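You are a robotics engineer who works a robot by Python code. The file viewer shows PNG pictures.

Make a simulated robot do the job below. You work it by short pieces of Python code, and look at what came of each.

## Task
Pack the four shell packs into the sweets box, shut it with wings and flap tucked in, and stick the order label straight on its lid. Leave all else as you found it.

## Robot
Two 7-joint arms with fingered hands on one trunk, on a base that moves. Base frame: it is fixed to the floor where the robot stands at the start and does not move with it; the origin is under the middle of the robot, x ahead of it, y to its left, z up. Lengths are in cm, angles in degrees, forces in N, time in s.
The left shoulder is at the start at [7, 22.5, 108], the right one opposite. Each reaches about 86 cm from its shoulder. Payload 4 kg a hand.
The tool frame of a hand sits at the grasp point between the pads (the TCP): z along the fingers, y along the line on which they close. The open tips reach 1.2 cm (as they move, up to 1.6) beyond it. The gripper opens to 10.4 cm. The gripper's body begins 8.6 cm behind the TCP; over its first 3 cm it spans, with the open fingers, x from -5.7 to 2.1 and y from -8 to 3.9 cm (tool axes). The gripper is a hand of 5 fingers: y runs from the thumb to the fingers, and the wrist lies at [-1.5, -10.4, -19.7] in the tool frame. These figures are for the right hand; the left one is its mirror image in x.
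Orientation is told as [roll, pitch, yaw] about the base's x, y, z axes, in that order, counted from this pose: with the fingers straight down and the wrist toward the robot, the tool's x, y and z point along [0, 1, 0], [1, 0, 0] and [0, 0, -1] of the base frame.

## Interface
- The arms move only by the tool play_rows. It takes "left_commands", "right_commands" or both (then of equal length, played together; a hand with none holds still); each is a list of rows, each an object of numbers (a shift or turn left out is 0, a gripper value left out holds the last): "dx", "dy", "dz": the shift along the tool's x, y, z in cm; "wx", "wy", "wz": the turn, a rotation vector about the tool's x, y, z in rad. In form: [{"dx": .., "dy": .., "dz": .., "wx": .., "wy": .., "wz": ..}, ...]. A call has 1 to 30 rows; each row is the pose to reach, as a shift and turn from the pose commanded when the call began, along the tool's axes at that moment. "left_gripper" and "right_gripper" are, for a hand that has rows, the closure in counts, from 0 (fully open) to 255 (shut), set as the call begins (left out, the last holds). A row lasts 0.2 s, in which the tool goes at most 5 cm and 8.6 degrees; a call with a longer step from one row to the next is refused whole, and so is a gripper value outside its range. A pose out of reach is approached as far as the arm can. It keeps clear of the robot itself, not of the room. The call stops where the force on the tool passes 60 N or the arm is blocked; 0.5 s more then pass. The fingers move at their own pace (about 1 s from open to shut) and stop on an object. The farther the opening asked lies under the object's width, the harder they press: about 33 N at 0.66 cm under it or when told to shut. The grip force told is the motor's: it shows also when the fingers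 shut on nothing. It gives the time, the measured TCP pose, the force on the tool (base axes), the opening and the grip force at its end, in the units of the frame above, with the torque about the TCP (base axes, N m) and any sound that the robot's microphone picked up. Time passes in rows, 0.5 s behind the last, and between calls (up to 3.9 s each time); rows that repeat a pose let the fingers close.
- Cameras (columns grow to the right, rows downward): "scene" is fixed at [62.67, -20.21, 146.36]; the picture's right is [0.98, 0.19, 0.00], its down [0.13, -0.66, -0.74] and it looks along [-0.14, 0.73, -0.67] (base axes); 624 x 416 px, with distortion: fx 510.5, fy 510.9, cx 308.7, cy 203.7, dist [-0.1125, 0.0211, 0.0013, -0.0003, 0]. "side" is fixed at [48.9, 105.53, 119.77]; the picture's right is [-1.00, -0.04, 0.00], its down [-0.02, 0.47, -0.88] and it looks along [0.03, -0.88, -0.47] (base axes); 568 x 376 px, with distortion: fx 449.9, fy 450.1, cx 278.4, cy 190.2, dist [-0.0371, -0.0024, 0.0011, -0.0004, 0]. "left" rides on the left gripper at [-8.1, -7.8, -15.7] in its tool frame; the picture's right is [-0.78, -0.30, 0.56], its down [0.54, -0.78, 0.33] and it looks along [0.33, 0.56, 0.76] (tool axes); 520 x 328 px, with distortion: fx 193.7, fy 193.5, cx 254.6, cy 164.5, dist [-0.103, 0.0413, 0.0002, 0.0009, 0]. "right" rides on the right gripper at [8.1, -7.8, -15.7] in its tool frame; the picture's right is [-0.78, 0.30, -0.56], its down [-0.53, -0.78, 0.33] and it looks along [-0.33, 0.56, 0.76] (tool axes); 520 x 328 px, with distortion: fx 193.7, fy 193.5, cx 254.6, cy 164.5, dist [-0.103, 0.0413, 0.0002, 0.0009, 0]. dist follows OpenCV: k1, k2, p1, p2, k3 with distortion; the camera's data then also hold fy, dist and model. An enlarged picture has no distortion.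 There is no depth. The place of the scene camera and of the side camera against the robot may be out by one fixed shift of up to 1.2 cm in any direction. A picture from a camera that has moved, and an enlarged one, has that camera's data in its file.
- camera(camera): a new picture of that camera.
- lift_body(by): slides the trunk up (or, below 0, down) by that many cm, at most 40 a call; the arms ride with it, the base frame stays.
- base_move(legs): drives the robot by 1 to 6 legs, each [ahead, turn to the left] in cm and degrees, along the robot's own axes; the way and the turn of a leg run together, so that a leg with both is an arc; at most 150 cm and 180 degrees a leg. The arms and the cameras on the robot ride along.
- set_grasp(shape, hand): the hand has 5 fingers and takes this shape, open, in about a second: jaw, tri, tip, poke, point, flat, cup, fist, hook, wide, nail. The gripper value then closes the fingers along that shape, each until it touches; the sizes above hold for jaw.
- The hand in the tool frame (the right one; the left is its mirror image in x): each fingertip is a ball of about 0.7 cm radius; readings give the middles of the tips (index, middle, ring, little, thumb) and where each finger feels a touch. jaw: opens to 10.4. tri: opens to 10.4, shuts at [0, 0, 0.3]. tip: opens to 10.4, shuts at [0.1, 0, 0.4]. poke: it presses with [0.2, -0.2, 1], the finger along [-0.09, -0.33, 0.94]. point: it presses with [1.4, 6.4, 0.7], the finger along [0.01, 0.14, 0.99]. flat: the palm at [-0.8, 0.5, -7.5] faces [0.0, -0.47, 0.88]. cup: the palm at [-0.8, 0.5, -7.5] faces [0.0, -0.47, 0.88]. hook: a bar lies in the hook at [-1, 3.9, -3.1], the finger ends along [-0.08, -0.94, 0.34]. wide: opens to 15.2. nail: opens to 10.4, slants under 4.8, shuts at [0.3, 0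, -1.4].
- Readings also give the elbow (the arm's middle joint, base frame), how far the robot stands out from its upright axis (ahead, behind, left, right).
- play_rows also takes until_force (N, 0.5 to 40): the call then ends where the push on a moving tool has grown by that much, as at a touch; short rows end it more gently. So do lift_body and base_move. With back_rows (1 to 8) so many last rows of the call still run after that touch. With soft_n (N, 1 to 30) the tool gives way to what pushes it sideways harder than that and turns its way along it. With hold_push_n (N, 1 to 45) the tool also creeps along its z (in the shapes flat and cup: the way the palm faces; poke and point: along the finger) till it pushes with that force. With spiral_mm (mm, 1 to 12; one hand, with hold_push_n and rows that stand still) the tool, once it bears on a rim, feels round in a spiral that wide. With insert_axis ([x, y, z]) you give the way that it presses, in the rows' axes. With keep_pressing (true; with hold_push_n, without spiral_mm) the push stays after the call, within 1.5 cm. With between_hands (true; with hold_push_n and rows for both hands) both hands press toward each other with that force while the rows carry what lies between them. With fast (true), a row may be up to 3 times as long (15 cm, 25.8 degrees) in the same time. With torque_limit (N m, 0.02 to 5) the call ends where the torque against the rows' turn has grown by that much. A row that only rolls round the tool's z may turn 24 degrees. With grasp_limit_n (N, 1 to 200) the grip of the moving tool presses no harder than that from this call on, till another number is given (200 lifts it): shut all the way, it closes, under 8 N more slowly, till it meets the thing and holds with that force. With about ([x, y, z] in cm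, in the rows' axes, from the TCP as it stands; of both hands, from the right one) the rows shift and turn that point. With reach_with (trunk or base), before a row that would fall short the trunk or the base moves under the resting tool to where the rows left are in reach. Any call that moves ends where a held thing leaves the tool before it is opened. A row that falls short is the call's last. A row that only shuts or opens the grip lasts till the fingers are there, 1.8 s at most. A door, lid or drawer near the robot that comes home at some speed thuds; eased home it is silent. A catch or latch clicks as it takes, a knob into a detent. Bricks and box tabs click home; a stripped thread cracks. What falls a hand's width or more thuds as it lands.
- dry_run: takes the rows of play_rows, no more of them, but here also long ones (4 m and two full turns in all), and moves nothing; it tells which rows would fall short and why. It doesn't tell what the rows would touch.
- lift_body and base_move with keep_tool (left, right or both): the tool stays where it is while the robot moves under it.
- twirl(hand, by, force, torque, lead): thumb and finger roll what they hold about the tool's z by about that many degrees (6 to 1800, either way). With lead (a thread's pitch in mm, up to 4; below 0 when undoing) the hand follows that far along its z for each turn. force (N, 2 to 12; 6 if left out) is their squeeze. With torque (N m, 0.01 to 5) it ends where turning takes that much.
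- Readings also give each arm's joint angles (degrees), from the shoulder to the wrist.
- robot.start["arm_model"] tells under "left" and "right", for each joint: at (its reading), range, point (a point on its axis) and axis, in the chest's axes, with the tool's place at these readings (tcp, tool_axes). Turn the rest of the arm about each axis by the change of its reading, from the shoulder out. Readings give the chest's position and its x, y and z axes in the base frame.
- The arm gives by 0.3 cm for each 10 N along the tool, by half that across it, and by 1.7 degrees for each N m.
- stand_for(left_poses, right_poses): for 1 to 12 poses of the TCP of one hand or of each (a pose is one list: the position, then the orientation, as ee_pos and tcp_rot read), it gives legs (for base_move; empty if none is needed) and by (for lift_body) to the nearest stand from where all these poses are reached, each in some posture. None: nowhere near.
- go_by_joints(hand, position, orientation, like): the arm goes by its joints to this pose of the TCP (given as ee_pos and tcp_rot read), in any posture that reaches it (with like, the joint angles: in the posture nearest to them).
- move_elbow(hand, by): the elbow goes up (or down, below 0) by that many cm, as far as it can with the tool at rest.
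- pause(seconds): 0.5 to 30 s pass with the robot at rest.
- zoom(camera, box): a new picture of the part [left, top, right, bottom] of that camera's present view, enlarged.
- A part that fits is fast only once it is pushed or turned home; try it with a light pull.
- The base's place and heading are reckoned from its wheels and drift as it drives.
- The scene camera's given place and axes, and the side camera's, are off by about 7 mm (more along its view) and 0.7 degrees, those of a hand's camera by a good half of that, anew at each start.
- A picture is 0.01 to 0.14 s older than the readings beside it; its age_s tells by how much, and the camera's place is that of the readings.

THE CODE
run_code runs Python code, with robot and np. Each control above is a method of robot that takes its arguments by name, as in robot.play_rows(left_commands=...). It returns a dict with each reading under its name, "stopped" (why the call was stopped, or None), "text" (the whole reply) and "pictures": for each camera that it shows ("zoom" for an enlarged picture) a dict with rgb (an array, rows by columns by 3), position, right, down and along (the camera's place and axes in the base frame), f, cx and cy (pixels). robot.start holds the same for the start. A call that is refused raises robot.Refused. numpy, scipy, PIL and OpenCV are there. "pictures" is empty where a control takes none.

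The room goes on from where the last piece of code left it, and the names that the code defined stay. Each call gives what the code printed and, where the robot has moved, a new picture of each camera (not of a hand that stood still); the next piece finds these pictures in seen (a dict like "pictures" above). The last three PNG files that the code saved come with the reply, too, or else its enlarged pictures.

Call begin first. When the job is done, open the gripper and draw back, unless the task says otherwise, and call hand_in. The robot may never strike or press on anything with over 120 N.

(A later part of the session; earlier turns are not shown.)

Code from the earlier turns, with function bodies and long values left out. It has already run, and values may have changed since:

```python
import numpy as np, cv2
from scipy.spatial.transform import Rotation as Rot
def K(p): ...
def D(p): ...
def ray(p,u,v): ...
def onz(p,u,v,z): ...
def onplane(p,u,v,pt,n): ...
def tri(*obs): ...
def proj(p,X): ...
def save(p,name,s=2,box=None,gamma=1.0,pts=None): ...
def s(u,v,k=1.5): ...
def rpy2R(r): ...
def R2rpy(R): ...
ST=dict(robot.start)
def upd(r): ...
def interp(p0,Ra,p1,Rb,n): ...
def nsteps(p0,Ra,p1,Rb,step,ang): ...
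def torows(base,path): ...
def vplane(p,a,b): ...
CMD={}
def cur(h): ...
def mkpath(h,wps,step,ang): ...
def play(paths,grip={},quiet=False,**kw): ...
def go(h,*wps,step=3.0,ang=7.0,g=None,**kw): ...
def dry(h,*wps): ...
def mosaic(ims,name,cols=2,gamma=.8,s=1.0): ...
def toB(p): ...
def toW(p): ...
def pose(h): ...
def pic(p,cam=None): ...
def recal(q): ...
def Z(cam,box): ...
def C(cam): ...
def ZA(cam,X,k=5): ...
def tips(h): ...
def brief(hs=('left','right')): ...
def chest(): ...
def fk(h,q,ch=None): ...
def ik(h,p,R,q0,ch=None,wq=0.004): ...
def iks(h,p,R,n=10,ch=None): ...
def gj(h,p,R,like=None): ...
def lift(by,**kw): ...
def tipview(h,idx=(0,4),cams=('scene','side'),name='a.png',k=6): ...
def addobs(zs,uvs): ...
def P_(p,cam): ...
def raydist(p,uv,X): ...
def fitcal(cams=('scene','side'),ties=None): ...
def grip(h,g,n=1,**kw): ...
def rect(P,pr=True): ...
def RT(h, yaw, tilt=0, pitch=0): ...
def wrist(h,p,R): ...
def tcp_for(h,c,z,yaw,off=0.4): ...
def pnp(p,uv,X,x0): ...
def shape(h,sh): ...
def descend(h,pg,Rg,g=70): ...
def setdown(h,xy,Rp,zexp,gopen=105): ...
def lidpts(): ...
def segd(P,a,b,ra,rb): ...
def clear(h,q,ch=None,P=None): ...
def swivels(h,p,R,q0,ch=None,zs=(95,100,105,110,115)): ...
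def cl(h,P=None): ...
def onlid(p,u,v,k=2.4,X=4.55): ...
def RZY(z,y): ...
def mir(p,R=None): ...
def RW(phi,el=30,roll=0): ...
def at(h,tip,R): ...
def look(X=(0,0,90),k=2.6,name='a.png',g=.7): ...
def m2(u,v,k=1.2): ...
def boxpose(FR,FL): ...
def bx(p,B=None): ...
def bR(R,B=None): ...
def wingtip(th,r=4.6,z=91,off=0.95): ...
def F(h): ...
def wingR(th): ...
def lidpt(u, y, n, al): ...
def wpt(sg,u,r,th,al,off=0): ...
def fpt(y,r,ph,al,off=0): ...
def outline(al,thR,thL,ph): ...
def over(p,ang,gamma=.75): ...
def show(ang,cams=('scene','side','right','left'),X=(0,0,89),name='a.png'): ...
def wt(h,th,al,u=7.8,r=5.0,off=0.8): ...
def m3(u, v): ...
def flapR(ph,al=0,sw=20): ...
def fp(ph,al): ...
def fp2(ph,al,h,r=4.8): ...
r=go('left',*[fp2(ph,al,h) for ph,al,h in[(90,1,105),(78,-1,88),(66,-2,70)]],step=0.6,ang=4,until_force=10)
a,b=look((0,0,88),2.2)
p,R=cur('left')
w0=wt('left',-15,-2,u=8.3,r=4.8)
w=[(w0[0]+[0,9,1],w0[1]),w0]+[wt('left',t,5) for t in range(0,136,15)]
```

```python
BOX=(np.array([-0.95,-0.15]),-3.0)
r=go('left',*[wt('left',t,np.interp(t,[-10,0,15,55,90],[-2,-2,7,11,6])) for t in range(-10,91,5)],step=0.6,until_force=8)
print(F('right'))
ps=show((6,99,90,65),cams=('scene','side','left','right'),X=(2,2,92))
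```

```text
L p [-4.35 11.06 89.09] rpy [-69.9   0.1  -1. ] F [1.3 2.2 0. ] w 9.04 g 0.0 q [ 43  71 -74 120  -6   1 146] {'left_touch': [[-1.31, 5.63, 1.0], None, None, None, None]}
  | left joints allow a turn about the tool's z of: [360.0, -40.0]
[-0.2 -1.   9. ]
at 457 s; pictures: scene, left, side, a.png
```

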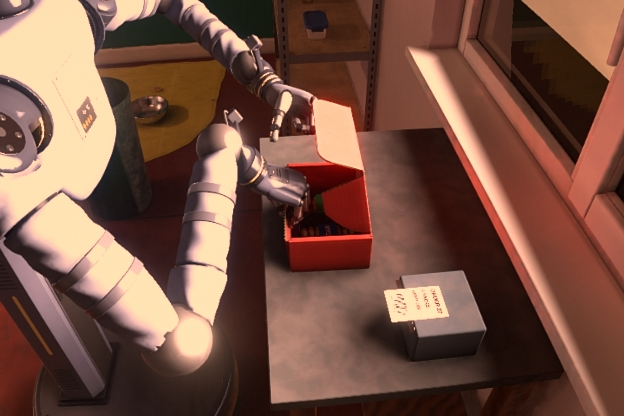

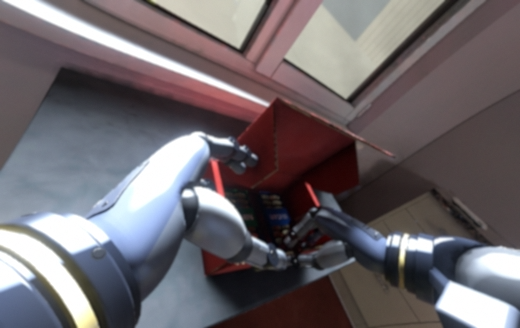

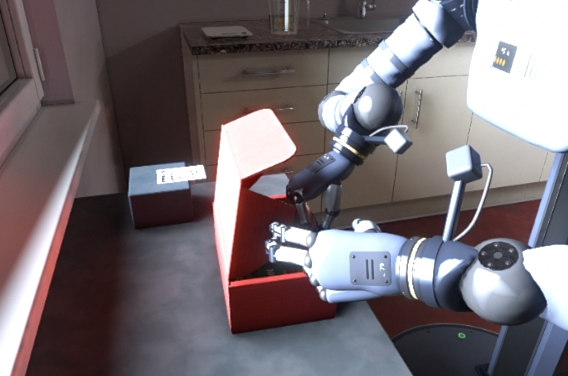

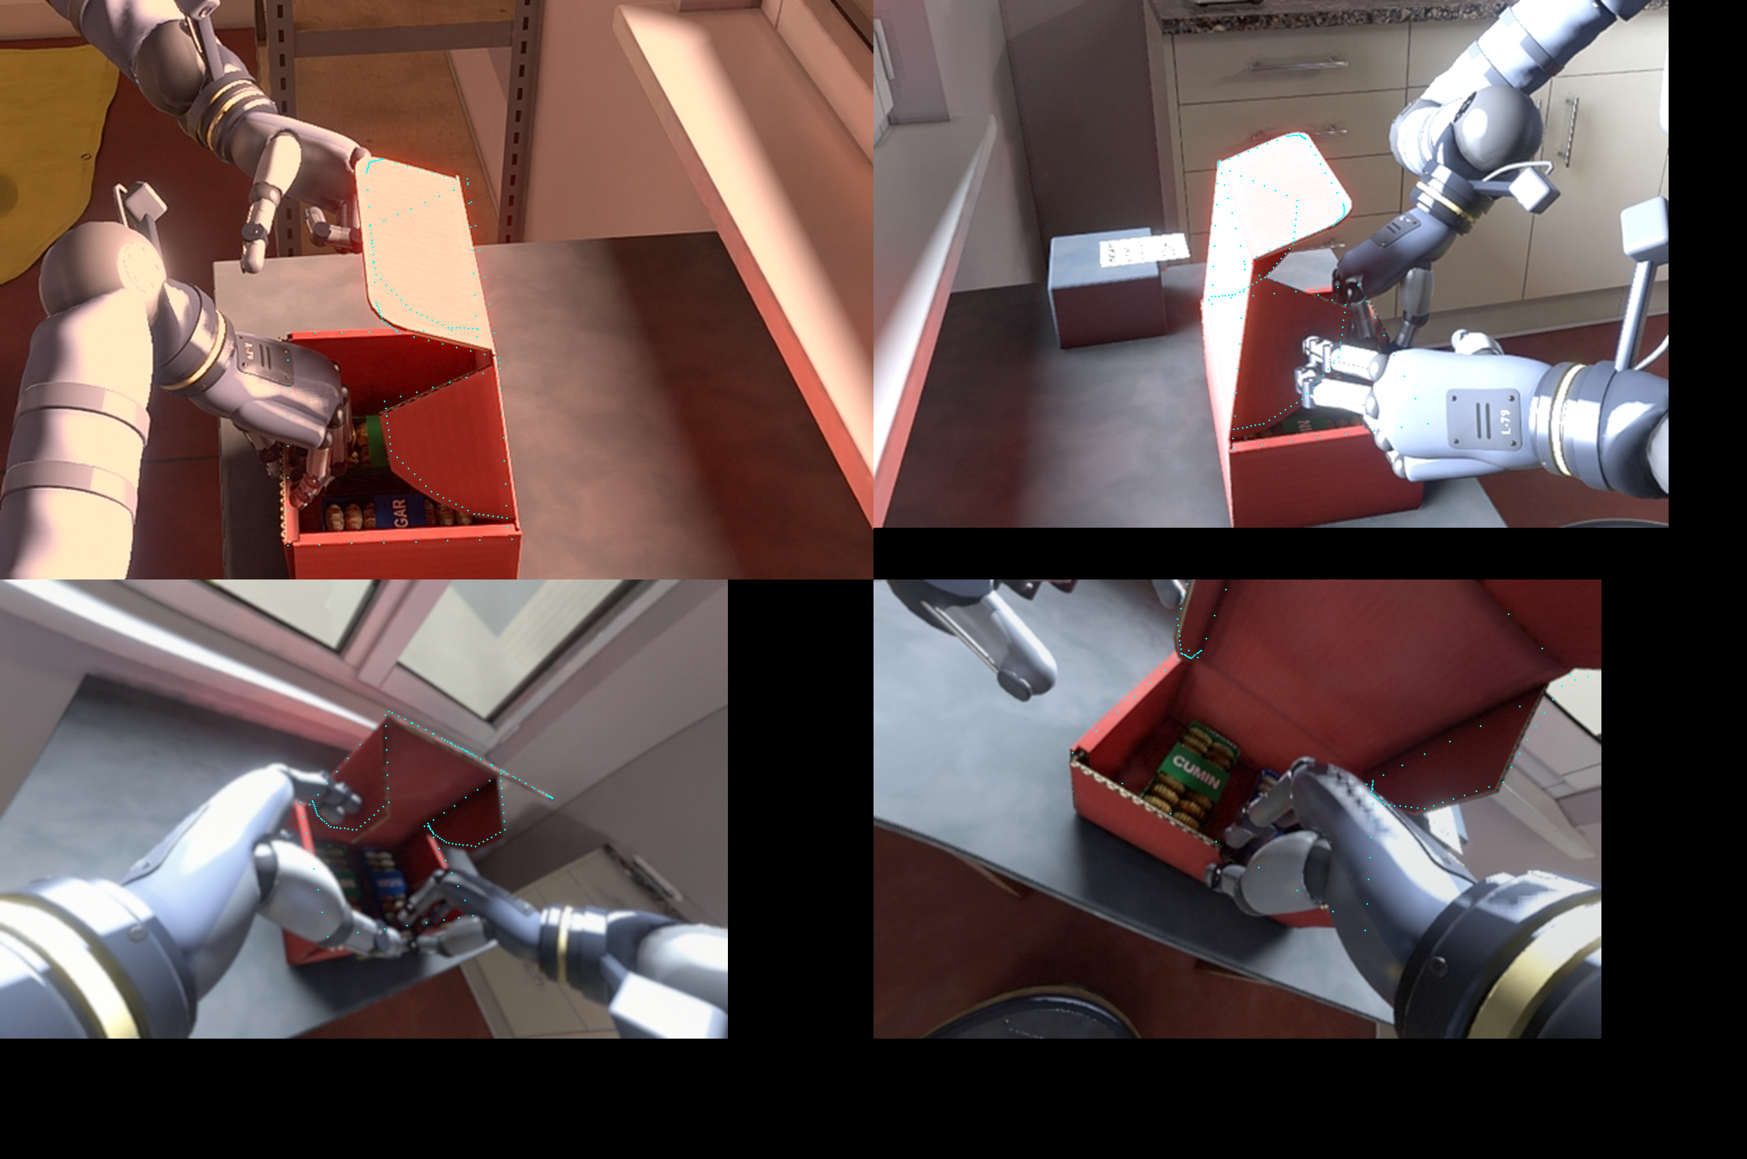

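```python
r=go('left',*[wt('left',t,np.interp(t,[90,135],[5,-4])) for t in list(range(95,131,5))+[133]],step=0.6,until_force=8)
upd(robot.pause(seconds=1.5));print(F('right'),F('left'))
ps=show((-4,99,133,65),cams=('scene','left'),X=(2,2,92))
go('left',*[wt('left',t,-1,off=1.0) for t in range(130,74,-5)],step=0.8)
p,R=cur('left');go('left',(p+[0,6,0],R),step=1.5,quiet=True)
ps=show((-2,99,97,65),cams=('scene','side','left','right'),X=(2,2,92),name='b.png')
```

```text
L p [-2.3   6.91 89.63] rpy [-70.4   0.    4.3] F [-1.   3.  -0.4] w 9.11 g 0.1 q [ 44  63 -73 122  -5 -13 145] {'left_touch': [[-1.39, 5.66, 1.06], None, None, None, None]}
  | left joints allow a turn about the tool's z of: [360.0, -170.0]
[ 0.1 -0.1  6.9] [0.1 2.2 0.2]
L p [-2.87 12.52 89.53] rpy [-70.2  -0.2  -3.4] F [-0.2  0.1  0.1] w 9.08 g 0.1 q [ 51  71 -80 115  -3   8 145] {}
  | left joints allow a turn about the tool's z of: [360.0, 0.0]
at 465 s; pictures: scene, left, side, a.png, b.png
```

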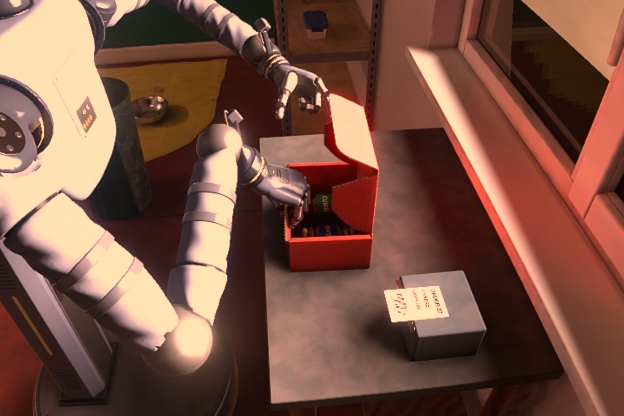

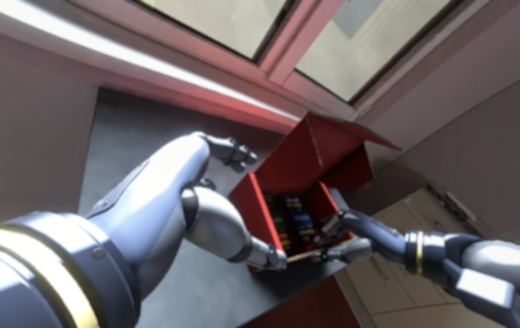

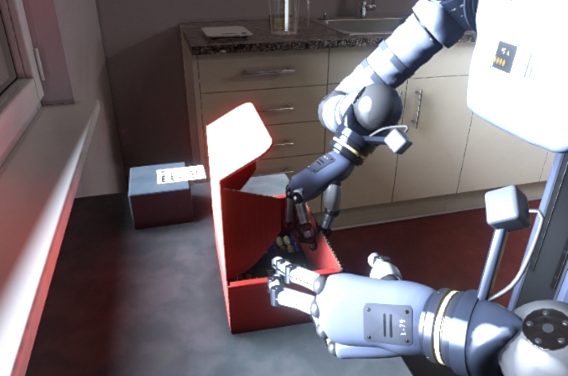

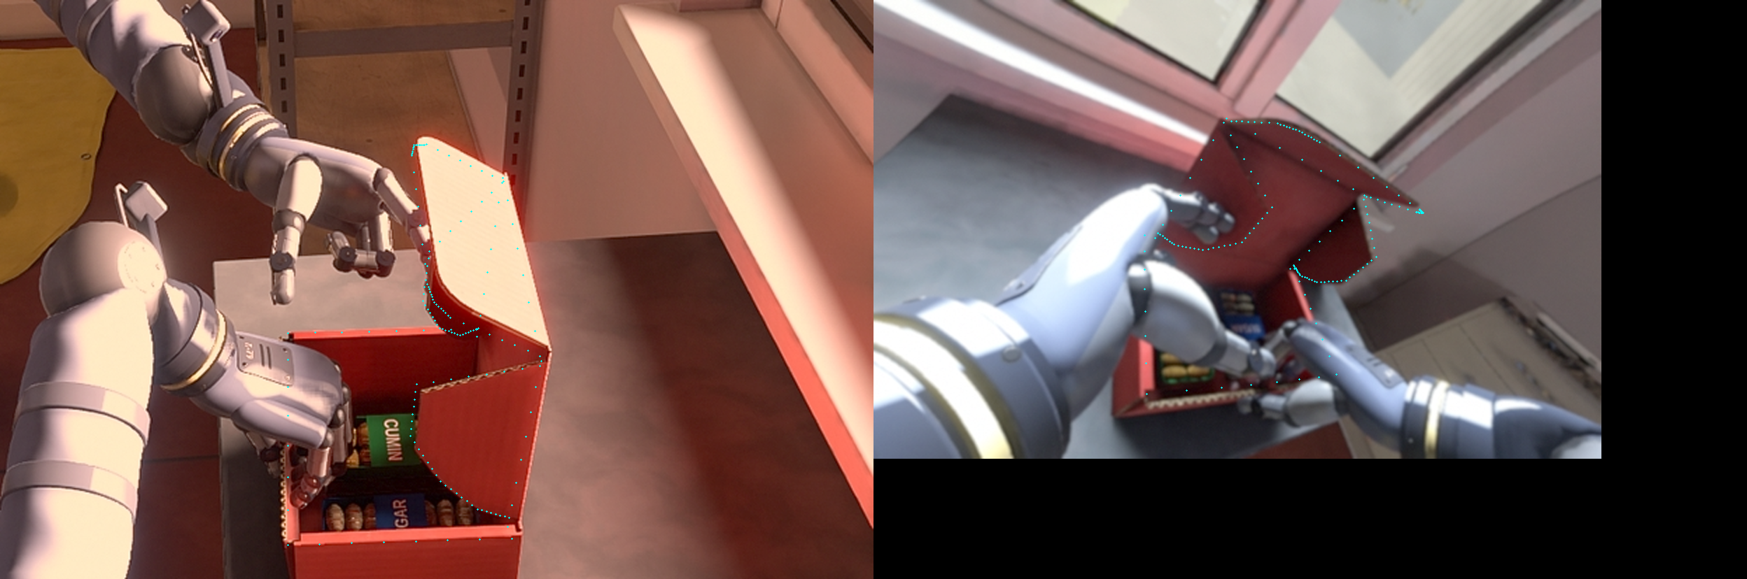

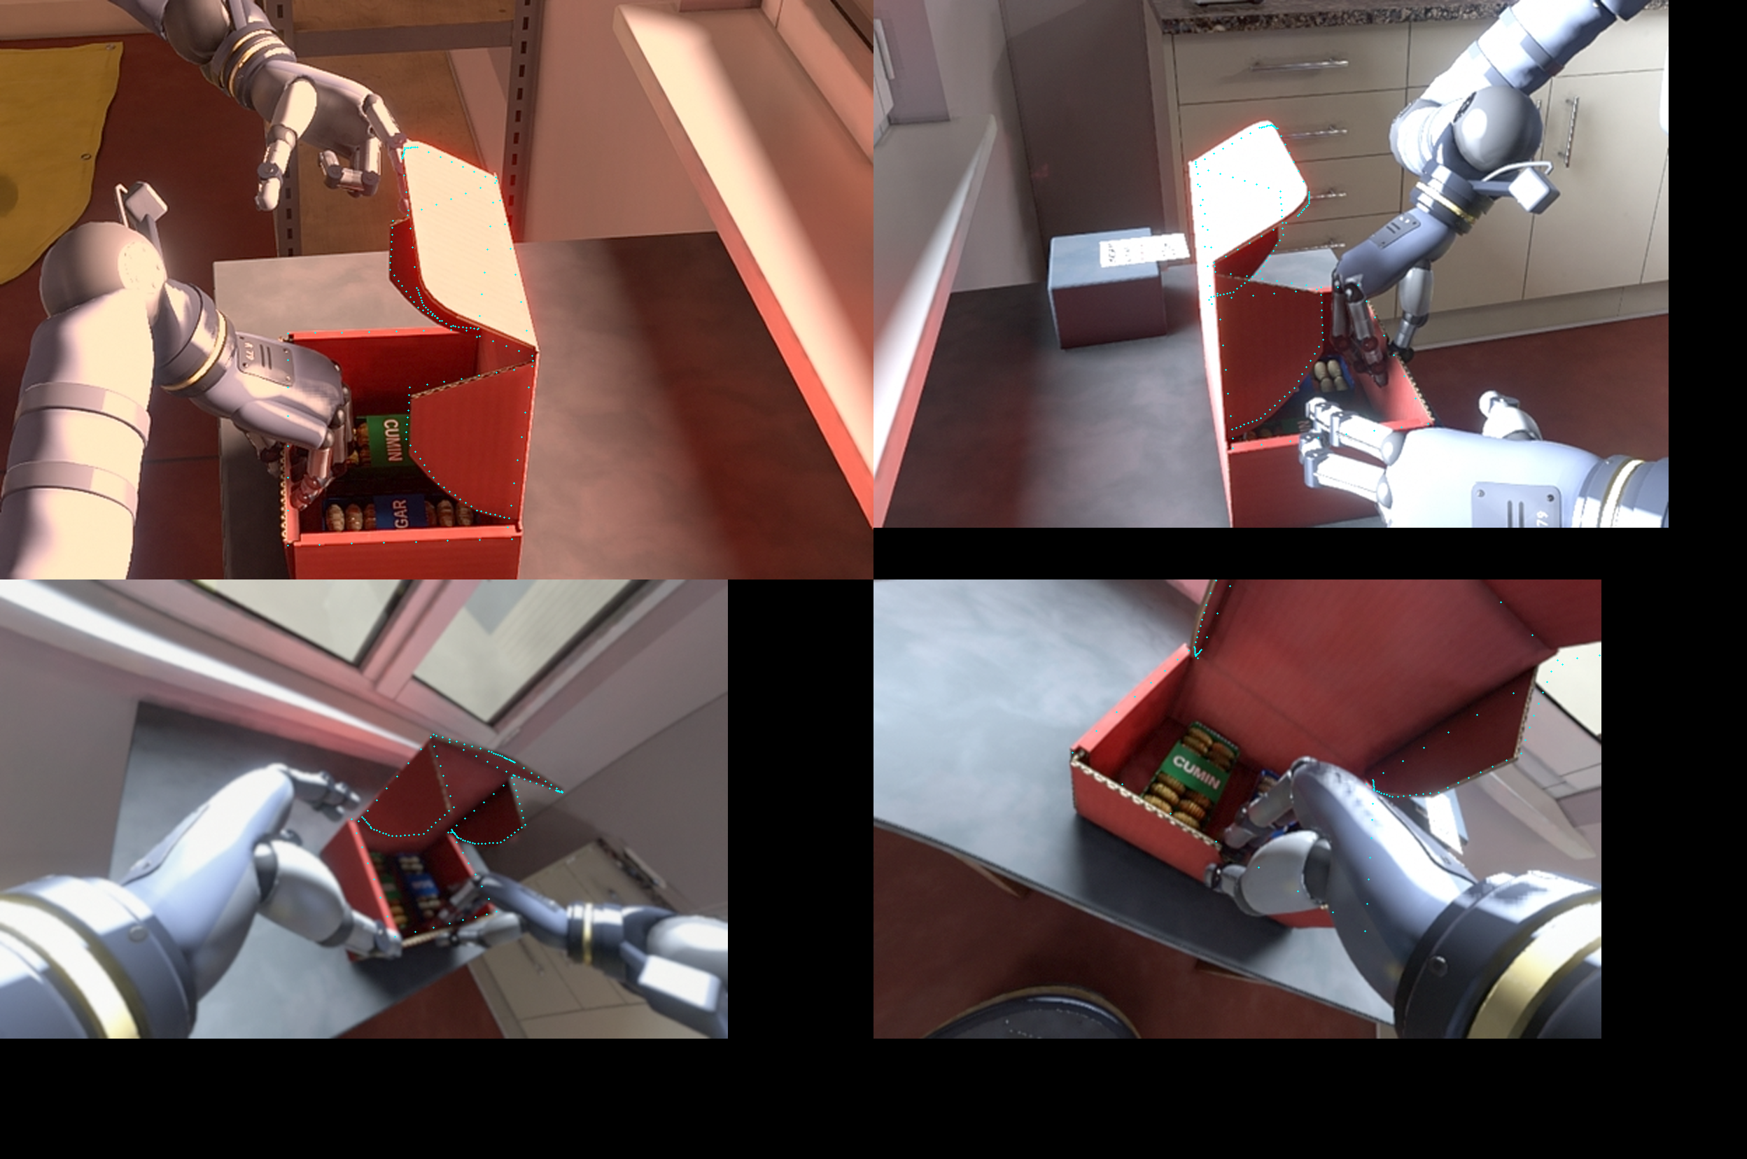

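```python
p,R=cur('left');go('left',(p+[0,10,2],R),step=2.5,quiet=True)
shape('left','flat');print(ST['left_fingertips'],ST['left_width'])
FT=np.array(ST['left_fingertips'])
PN=np.array([0,-0.47,0.88]);PN/=np.linalg.norm(PN);PF=np.array([0,PN[2],-PN[1]])
print('along palm normal',((FT-[0.8,0.5,-7.5])@PN).round(2),'along fingers',((FT-[0.8,0.5,-7.5])@PF).round(2))
def flatR(fdir,pn):
    pn=np.array(pn,float);pn/=np.linalg.norm(pn);f=np.array(fdir,float);f-=pn*(f@pn);f/=np.linalg.norm(f)
    return np.c_[np.cross(f,pn),f,pn]@np.c_[np.cross(PF,PN),PF,PN].T
def lidR(al,lead=15,sw=0):
    a=np.radians(al);n=np.array([np.cos(a),0,np.sin(a)]);up=np.array([-np.sin(a),0,np.cos(a)])
    f0=np.array([0,-1.,0])*np.cos(np.radians(sw))-up*np.sin(np.radians(sw));l=np.radians(lead)
    return bR(flatR(f0*np.cos(l)-n*np.sin(l),-n*np.cos(l)-f0*np.sin(l)))
def lp(al,u,y=1.0,off=0.95,lead=15,sw=20):
    R=lidR(al,lead,sw);return (bx(lidpt(u,y,-off,al))-R@FT[1],R)
for al,u in((0,11),(30,10),(58,7),(88,11)):
    p,R=lp(al,u);print(al,'wrist',wrist('left',p,R).round(1));iks('left',p,R,8)
save(ZA('side',pose('left')[0],1.5),'a.png',1.5);save(ZA('scene',pose('left')[0],3),'b.png',1.5)
```

```text
[[-1.16, 9.46, -2.21], [1.14, 10.44, -1.82], [3.22, 8.93, -1.64], [5.62, 6.83, -2.81], [-4.81, 5.17, -4.51]] 9.61
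along palm normal [0.45 0.33 1.2  1.15 0.44] along fingers [10.4  11.44 10.2   7.79  5.53]
0 wrist [ 20.9  22.7 101.3]
30 wrist [ 10.1  23.3 104.7]
   left [ 68  34 -66  71 126 -93 -11] margin 22 elbow [-17.  38. 103.]
   left [  93   34 -112   71  -22   79  152] margin 20 elbow [-15.  39. 114.]
   left [109 -18 147  71  72 106 100] margin 0 elbow [-13.  12. 122.]
   left [ 109  -18  147   71 -108 -106  -80] margin 0 elbow [-13.  12. 122.]
58 wrist [  1.8  23.7 101.9]
   left [ 53  43 -56  93 106 -75 -21] margin 40 elbow [-23.  43.  99.]
   left [  86   47 -104   93  -46   53  145] margin 27 elbow [-20.  44. 111.]
88 wrist [-11.2  24.4  96.6]
   left [ 30  54 -49 118  81 -49 -30] margin 26 elbow [-32.  47.  96.]
   left [ 68  61 -95 118 -88  27 152] margin 20 elbow [-27.  49. 106.]
   left [ 108   46 -147  118 -141   -5 -140] margin 0 elbow [-20.  44. 119.]
   left [ -66  143   22  117 -103  -15 -172] margin 0 elbow [-18.  41. 122.]
at 467 s; pictures: scene, left, side, a.png, b.png
```

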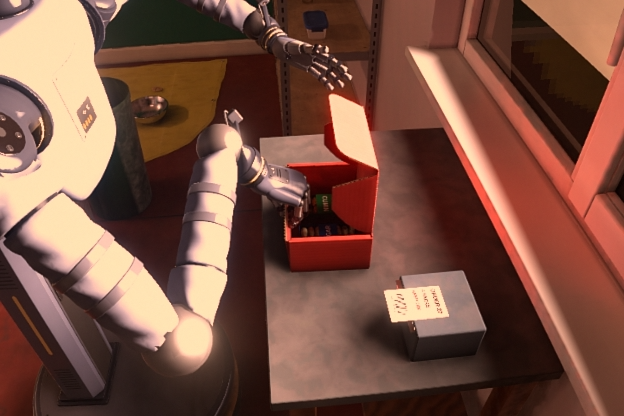

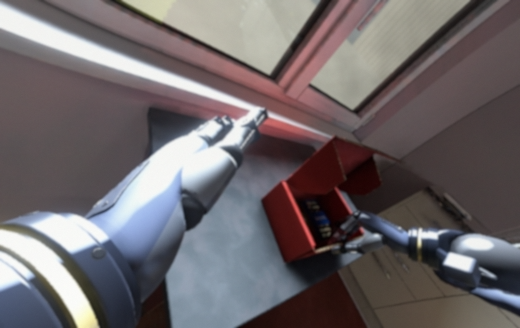

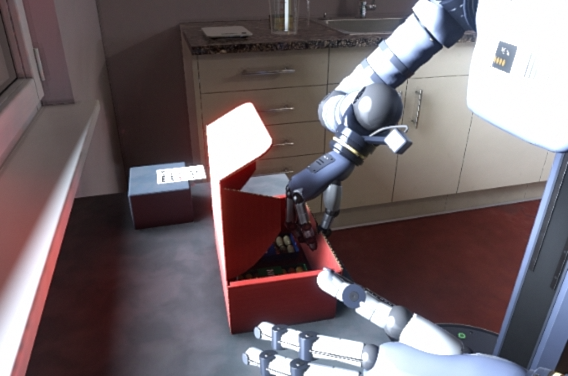

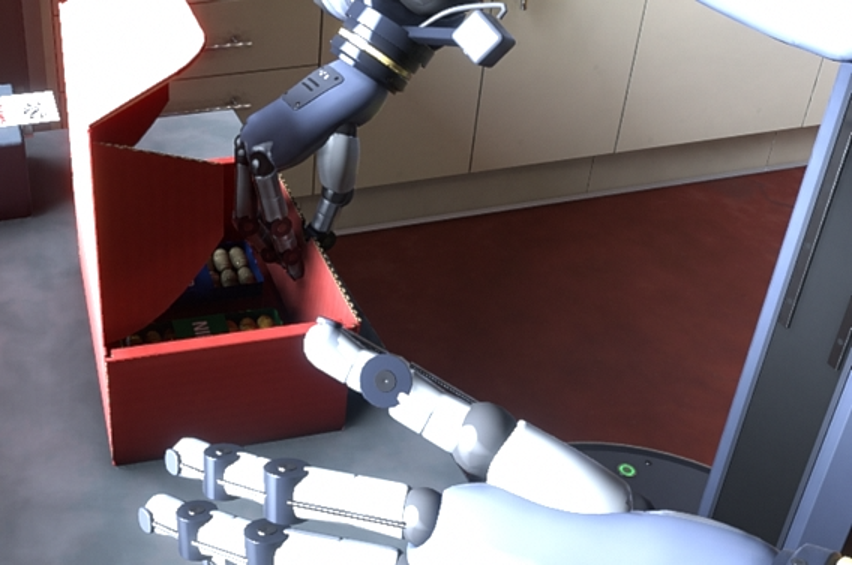

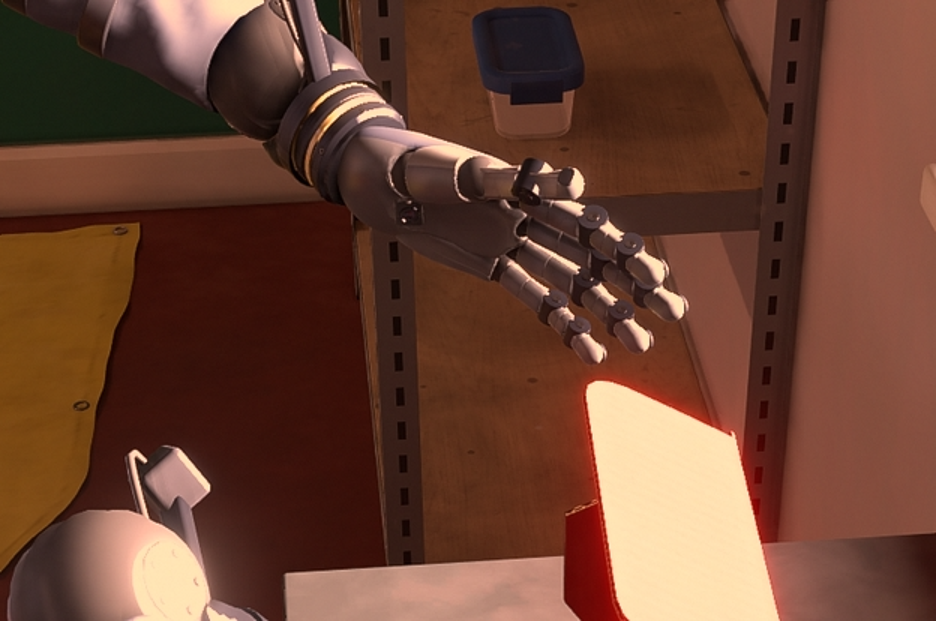

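```python
def lp(al,u,y=1.5,off=0.95,lead=12,sw=15,aleff=None):
    if aleff is None: aleff=max(al,22+al*36/58)
    R=lidR(aleff,lead,sw);a=np.radians(al);n=bx([np.cos(a),0,np.sin(a)])-bx([0,0,0])
    T=FT@R.T;d=T@n;i=int(np.argmin(d[:4]))
    up=bx([-np.sin(a),0,np.cos(a)])-bx([0,0,0])
    # middle finger at (u,y); the leading tip at the offset from the lid
    p=bx(lidpt(u,y,-off,al))-T[1]+n*(d[1]-d[i])
    lp.info=(i,((T+p-bx(lidpt(0,0,0,al)))@up).round(1),((T+p-bx(lidpt(0,0,0,al)))@n).round(1));return p,R
for al,u in((-2,9.5),(10,9.5),(25,9.5),(40,9),(58,8.5),(88,11)):
    p,R=lp(al,u);print(al,lp.info,wrist('left',p,R).round(1))
p0,R=lp(-2,9.5,off=3)
w=[(p0+[-3,22,5],R),(p0+[0,10,2],R),(p0,R)]
print(dry('left',*w,*[lp(al,9.5) for al in(0,12,25,40,58)]))
go('left',w[0],step=2.5)
go('left',*w[1:],step=1.5,until_force=4)
ps=show((-2,99,97,62),cams=('scene','side'),X=(2,2,92))
```

```text
-2 (0, array([11.8,  9.5,  7.8,  6.4, 16.6]), array([1. , 1.8, 1.9, 3.1, 0. ])) [ 18.   24.6 101.5]
10 (0, array([11.9,  9.5,  7.8,  6.3, 16.7]), array([1. , 1.6, 1.6, 2.6, 0.4])) [ 14.5  24.8 102.8]
25 (0, array([12. ,  9.5,  7.8,  6.2, 16.8]), array([0.9, 1.4, 1.2, 2.1, 0.9])) [  9.9  25.  103.3]
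40 (2, array([11.5,  9. ,  7.3,  5.7, 16.3]), array([1.1, 1.3, 1. , 1.7, 1.6])) [  6.   25.2 102.6]
58 (2, array([11. ,  8.5,  6.9,  5.1, 15.8]), array([1.6, 1.5, 0.9, 1.5, 2.7])) [  1.9  25.5 101.1]
88 (2, array([13.5, 11. ,  9.4,  7.6, 18.3]), array([1.6, 1.5, 1. , 1.5, 2.7])) [-9.2 26.  95.9]
left hand would fall short: row 3, 4, 5, 6 (row 3: joint 6 at its end (1 is at the shoulder); short by 1.8 cm and 14.0 degrees; another posture of the arm reaches the last pose; with reach_with the robot looks for a place from which the rows are in reach)
left fingertips at the last pose, as now bent (base frame): [[46.9, 51.3, 90.0], [49.0, 51.3, 88.7], [49.7, 53.3, 87.3], [50.7, 56.7, 86.9], [42.8, 54.0, 93.4]]
L p [ 1.33 31.33 97.16] rpy [-65.6   6.  -60.4] F [0.2 0.6 0. ] w 9.61 g 0.0 q [  89   38 -120   27   -7  115  140] {}
  | left hand out of reach, approached as far as the arm can: row 10 (row 10: joint 6 at its end (1 is at the shoulder); short by 0.8 cm and 6.0 degrees)
  | left joints allow a turn about the tool's z of: [0.0, -40.0]
L p [ 2.57 27.55 96.64] rpy [-64.9   6.9 -63.5] F [-0.3 -0.4  0.5] w 9.61 g 0.0 q [  90   31 -127   24   -2  115  139] {}
  | left hand out of reach, approached as far as the arm can: row 4 (row 4: joint 6 at its end (1 is at the shoulder); short by 1.5 cm and 2.0 degrees)
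  | left joints allow a turn about the tool's z of: [0.0, -40.0]
at 473 s; pictures: scene, left, side, a.png
```

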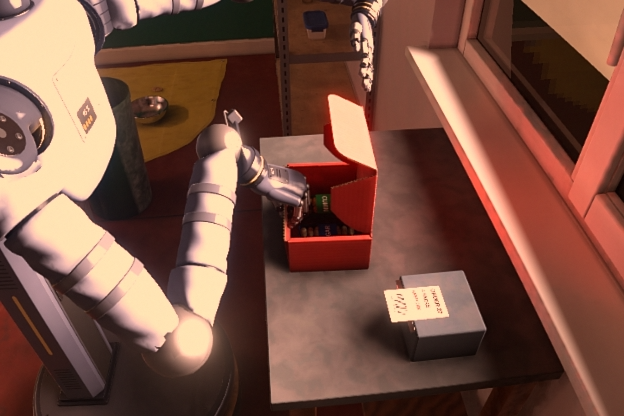

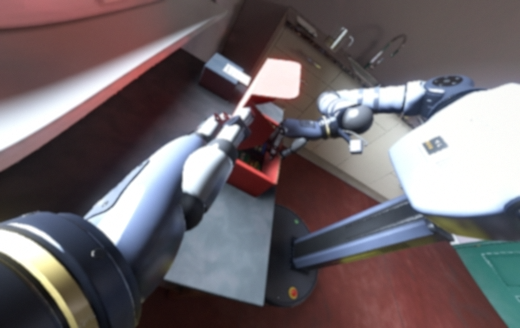

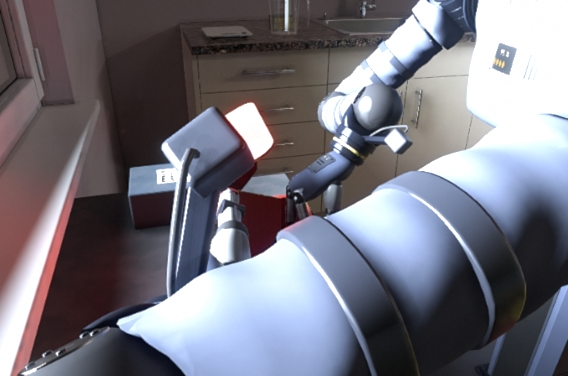

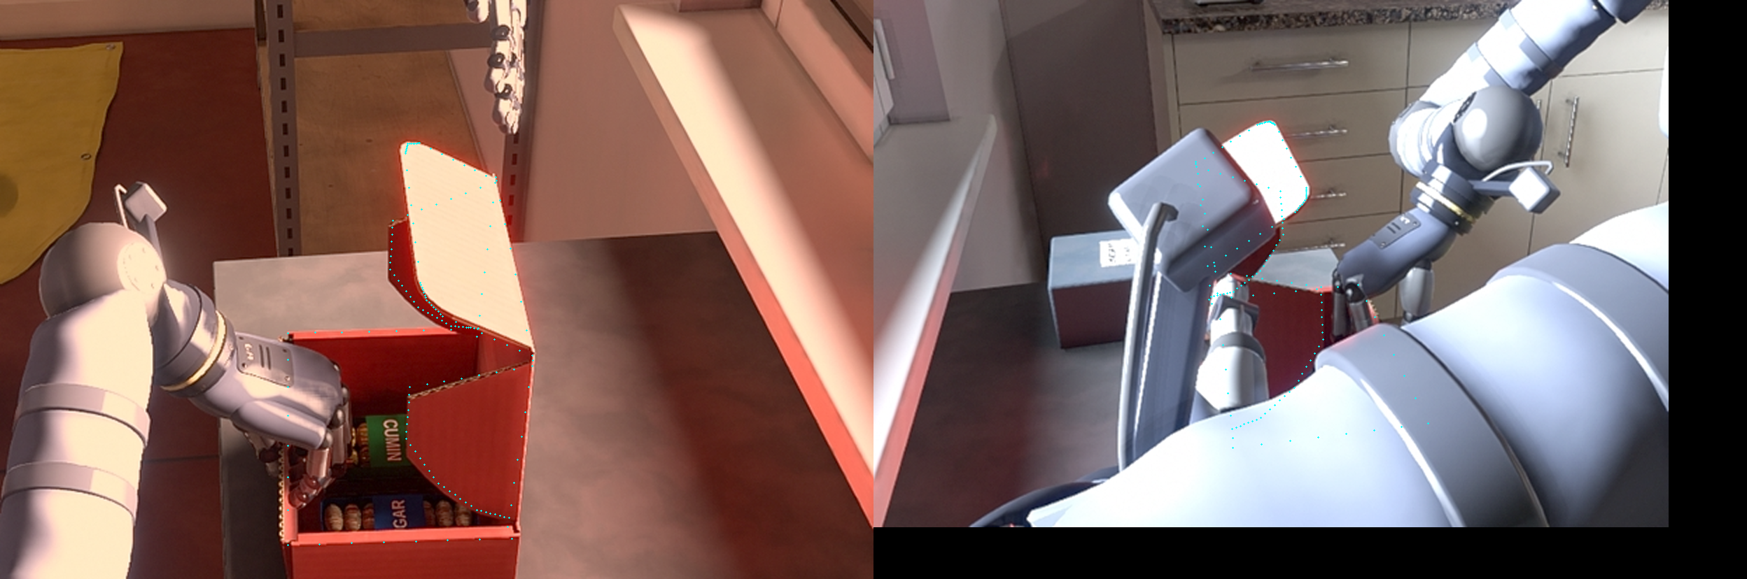

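```python
p,R=cur('left');go('left',([-6,38,101],lidR(55,12,15)),([-14,42,103],lidR(70,15,15)),step=2.5)
c0,Rc=chest()
def RP(t,el=40,az=40):
    z=np.array([np.cos(np.radians(az))*np.cos(np.radians(el)),np.sin(np.radians(az))*np.cos(np.radians(el)),-np.sin(np.radians(el))])
    return bR(RZY(z,[0,0,1])@Rot.from_euler('z',t,degrees=True).as_matrix())
for dx,turn in((0,-17),(3,-17),(0,-25)):
    Rz=Rot.from_euler('z',turn,degrees=True).as_matrix();ch=(c0+[dx,0,0],Rz@Rc);print(dx,turn)
    q=np.array([68,34,-66,71,126,-93,-11.])
    for al in(-2,12,25,58,88):
        q,e,m=ik('left',*lp(al,9.5,y=2.5,lead=8),q,ch);print('  L',al,q.round(0),round(e,2),round(m))
    for al,ph in((25,65),(58,108)):
        for t in(0,-50):
            q,e,m=ik('right',bx(fpt(0,5,ph,al,1)),RP(t),np.array([38,40,-50,120,30,-40,50.]),ch);print('  R',al,t,q.round(0),round(e,2),round(m),RP(t)[:,1].round(2))
```

```text
L p [-13.79  41.91 102.67] rpy [-19.3  -7.5 -74.3] F [ 0.6 -0.2  0. ] w 9.61 g 0.0 q [ 127   87 -117   87  -40  100  120] {}
  | left joints allow a turn about the tool's z of: [40.0, -50.0]
0 -17
  L -2 [ 54.  52. -47.  66. 132. -98. -11.] 0.0 17
  L 12 [ 46.  57. -40.  80. 129. -91. -14.] 0.0 24
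  L 25 [ 36.  61. -32.  90. 125. -85. -17.] 0.0 30
  L 58 [  8.  63. -10. 109. 113. -71. -28.] 0.0 35
  L 88 [-17.  49.   8. 119.  93. -59. -52.] 0.0 25
  R 25 0 [ 40.  21. -66. 124.  -0. -40.  45.] 0.0 20 [0.51 0.39 0.77]
  R 25 -50 [ 64.  27. -76. 114.  71. -23. -39.] 0.0 30 [-0.13  0.86  0.49]
  R 58 0 [ 21.  22. -64. 118. -15. -24.  42.] 0.0 26 [0.51 0.39 0.77]
  R 58 -50 [ 47.  28. -77. 112.  69. -18. -55.] 0.0 32 [-0.13  0.86  0.49]
3 -17
  L -2 [ 47.  55. -42.  76. 132. -95.  -8.] 0.0 20
  L 12 [ 38.  60. -34.  88. 129. -88. -11.] 0.0 27
  L 25 [ 28.  63. -26.  98. 125. -83. -14.] 0.0 32
  L 58 [ -2.  64.  -4. 115. 113. -69. -27.] 0.0 29
  L 88 [-23.  44.  13. 124.  90. -62. -52.] 0.0 20
  R 25 0 [ 36.  22. -65. 129.  -2. -43.  43.] 0.0 15 [0.51 0.39 0.77]
  R 25 -50 [ 60.  29. -74. 120.  62. -26. -32.] 0.0 24 [-0.13  0.86  0.49]
  R 58 0 [ 16.  24. -64. 122. -17. -25.  40.] 0.0 22 [0.51 0.39 0.77]
  R 58 -50 [ 45.  31. -78. 117.  57. -18. -44.] 0.0 27 [-0.13  0.86  0.49]
0 -25
  L -2 [ 38.  62. -32.  74. 134. -97. -11.] 0.0 18
  L 12 [ 24.  66. -20.  86. 130. -90. -14.] 0.0 25
  L 25 [ 10.  67.  -6.  96. 127. -85. -17.] 0.0 30
  L 58 [-18.  59.  19. 113. 111. -76. -28.] 0.0 31
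  L 88 [-28.  35.  28. 122.  90. -71. -55.] 0.0 22
  R 25 0 [ 47.  14. -73. 118.   2. -36.  47.] 0.0 26 [0.51 0.39 0.77]
  R 25 -50 [  89.   17. -103.  107.    3.    0.   45.] 0.0 37 [-0.13  0.86  0.49]
  R 58 0 [ 26.  16. -70. 112.  -9. -22.  38.] 0.0 32 [0.51 0.39 0.77]
  R 58 -50 [  69.   19. -102.  105.   49.   -0.  -20.] 0.0 39 [-0.13  0.86  0.49]
at 475 s; pictures: scene, left, side
```

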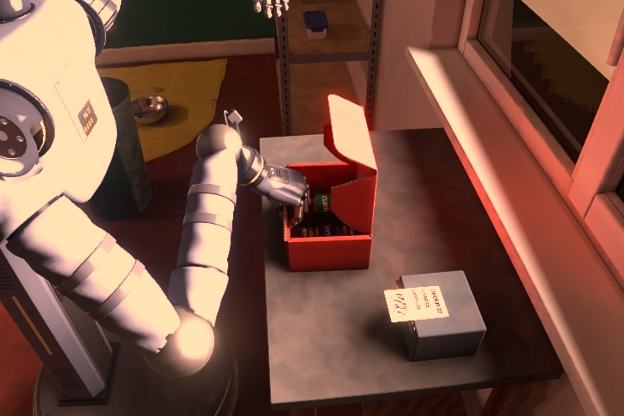

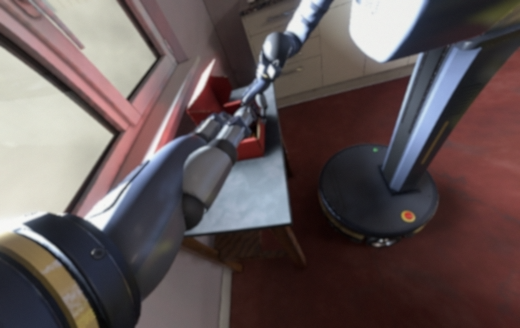

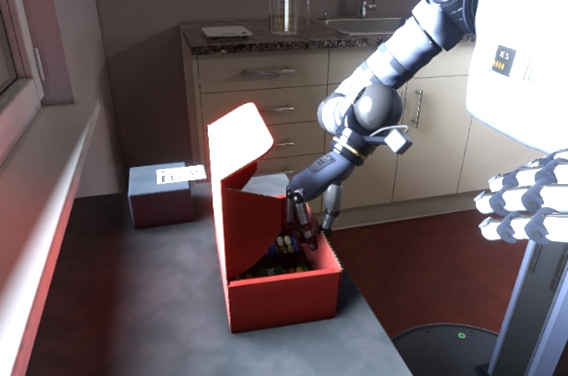

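```python
p=np.array([-14,44,106.]);R=lidR(70,15,15)
q,e,m=ik('left',p,R,np.array([40,70,-30,95,120,-75,-30.]));print(q,e,m)
gj('left',p,R,q)
p,R=pose('right');CMD.pop('right',None);go('right',(p+[0,0,0.3],R),step=0.1)
r=upd(robot.base_move(legs=[[0,-17]],keep_tool='right'));CMD.clear();brief();print(chest())
cal6=tipview('left',idx=(1,4),name='a.png')
a,b=look((0,0,86),2.6,name='b.png')
```

```text
[  88.89   85.19  -70.29   81.5   137.79 -108.89  -55.48] 0.0011472332037684553 6.105825263184258
L p [-14.04  43.95 105.92] rpy [-19.3  -7.6 -74.4] F [ 0.   0.4 -0.5] w 9.61 g 0.0 q [ 106   86  -89   82  139 -108  -56] {}
R p [-8.14  0.02 79.46] rpy [ 8.  -0.4  1. ] F [1.4 0.8 3.9] w 0.01 g 25.1 q [ 39  20 -67 122  12 -98  74] {'right_touch': [[0.63, -0.09, 0.51], [-0.98, -0.24, 0.43], [-2.6, -0.39, 0.15], None, [0.08, -0.39, 0.29]]}
  | right joints allow a turn about the tool's z of: [20.0, -250.0]
L p [ -2.27  30.7  105.94] rpy [-19.3  -7.4 -92.3] F [-0.4 -0.1 -0.3] w 9.61 g 0.0 q [ 106   85  -88   81  139 -109  -56] {}
R p [-8.   -0.42 79.47] rpy [ 7.9 -0.3  0.2] F [-0.4 -1.8 -0.1] w 0.01 g 25.1 q [ 43   4 -73 109  14 -91  66] {'right_touch': [[0.74, -0.04, 0.46], [-1.02, -0.24, 0.38], [-2.68, -0.36, -0.04], None, [0.09, -0.44, 0.36]]}
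(array([-50.93,  -0.7 , 111.74]), array([[ 0.95,  0.31,  0.  ],
       [-0.31,  0.95, -0.  ],
       [-0.  ,  0.  ,  1.  ]]))
scene 1 [312.9 123.6]
scene 4 [311.2 -58.1]
side 1 [282.5 190. ]
side 4 [281.7 188.1]
at 485 s; pictures: scene, right, left, side, a.png, b.png
```

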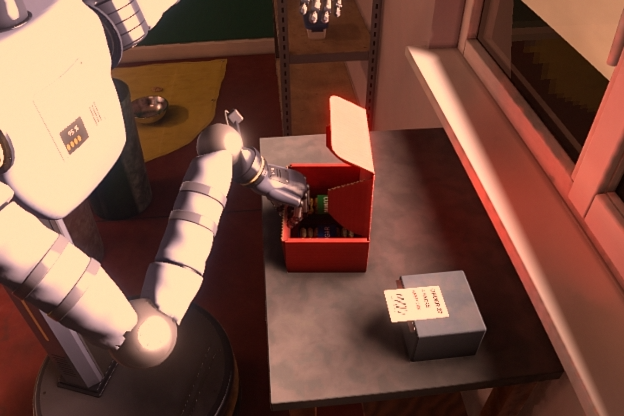

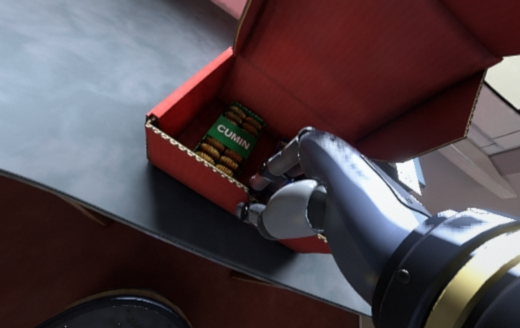

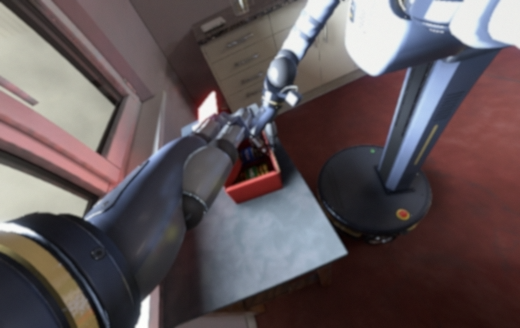

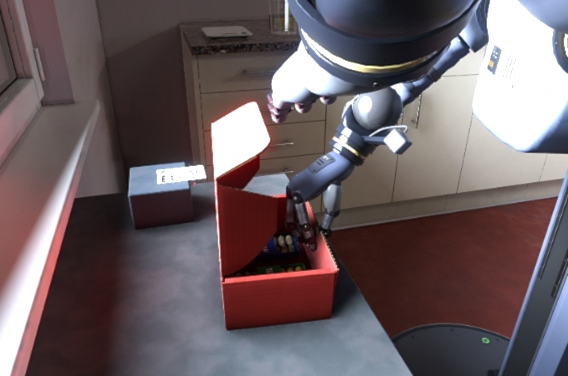

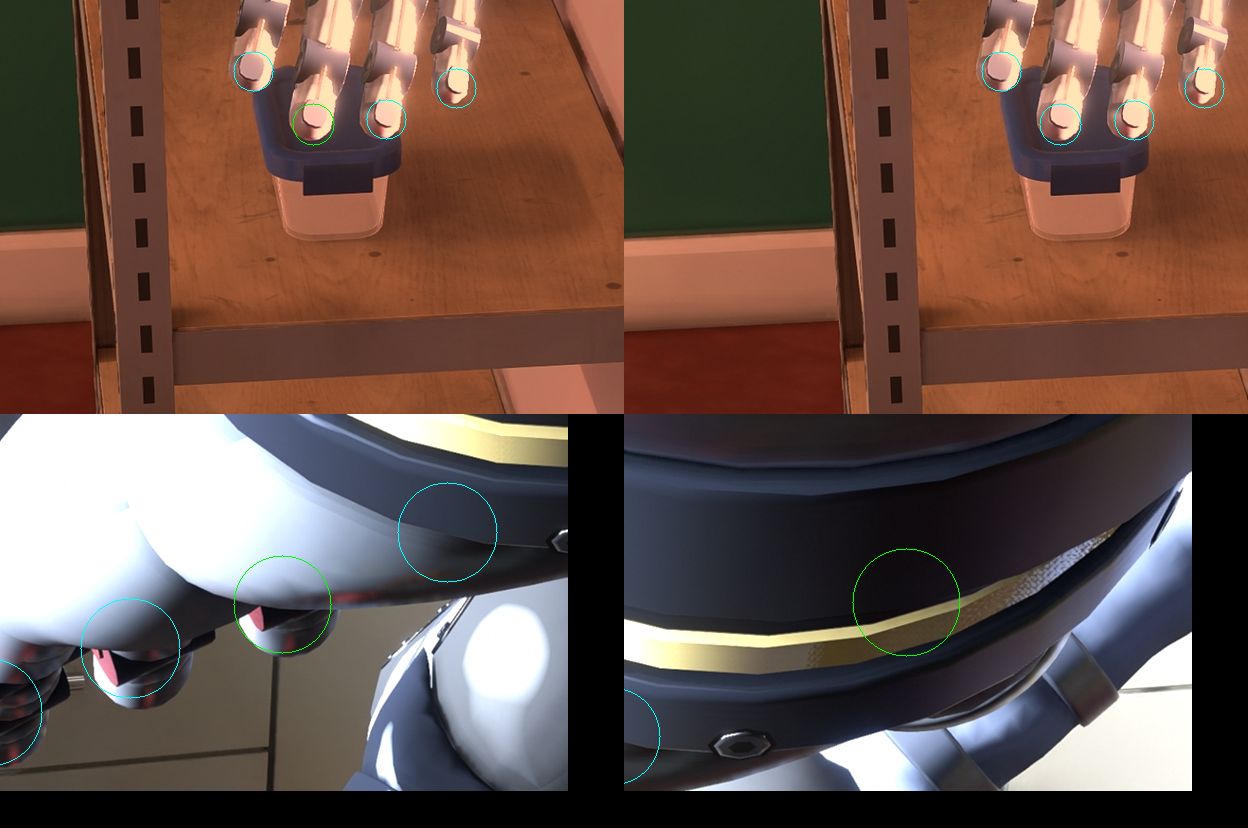

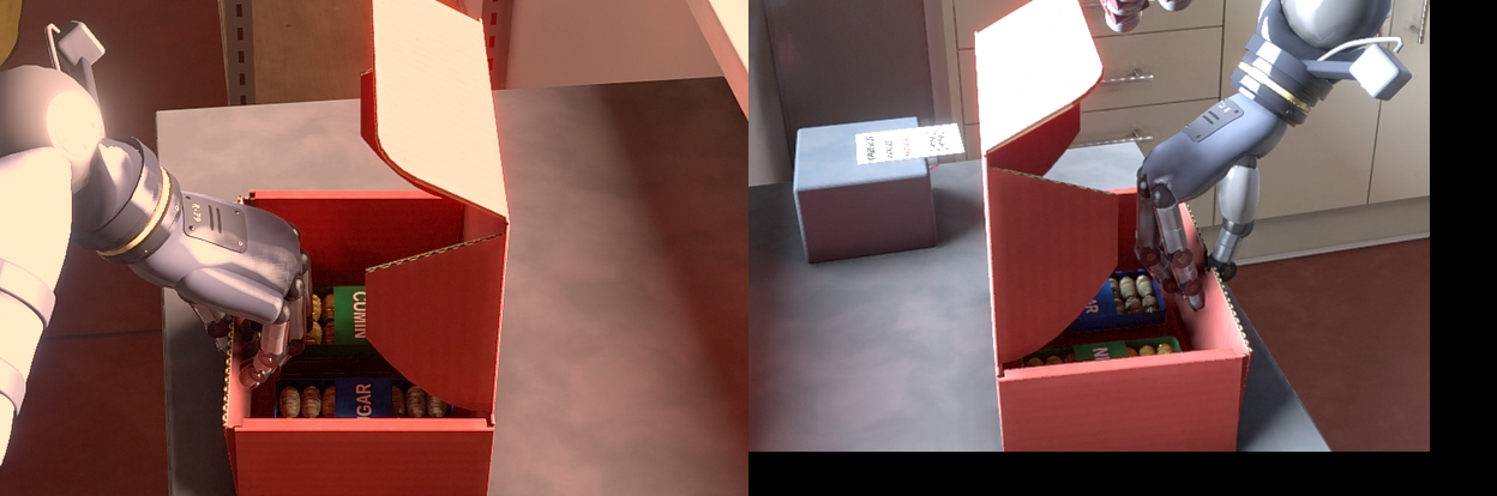

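```python
z0=ZA('side',[-6,5,80],3)
grip('right',150,n=5)
p,R=cur('right');go('right',(p+[0,0,7],R),step=1.2,quiet=True)
z1_=ZA('side',[-6,5,80],3)
mosaic([z0,z1_],'a.png',s=1.3)
a,b=look((0,0,84),2.8,name='b.png')
save(Z('right',[120,90,380,290]),'c.png',2,gamma=.7)
```

```text
R p [-7.89 -0.37 79.38] rpy [ 8.  -0.2  0.3] F [-0.1  0.7  0. ] w 4.11 g 0.0 q [ 43   4 -73 109  14 -91  66] {}
  | right joints allow a turn about the tool's z of: [40.0, -210.0]
at 490 s; pictures: scene, right, side, a.png, b.png, c.png
```

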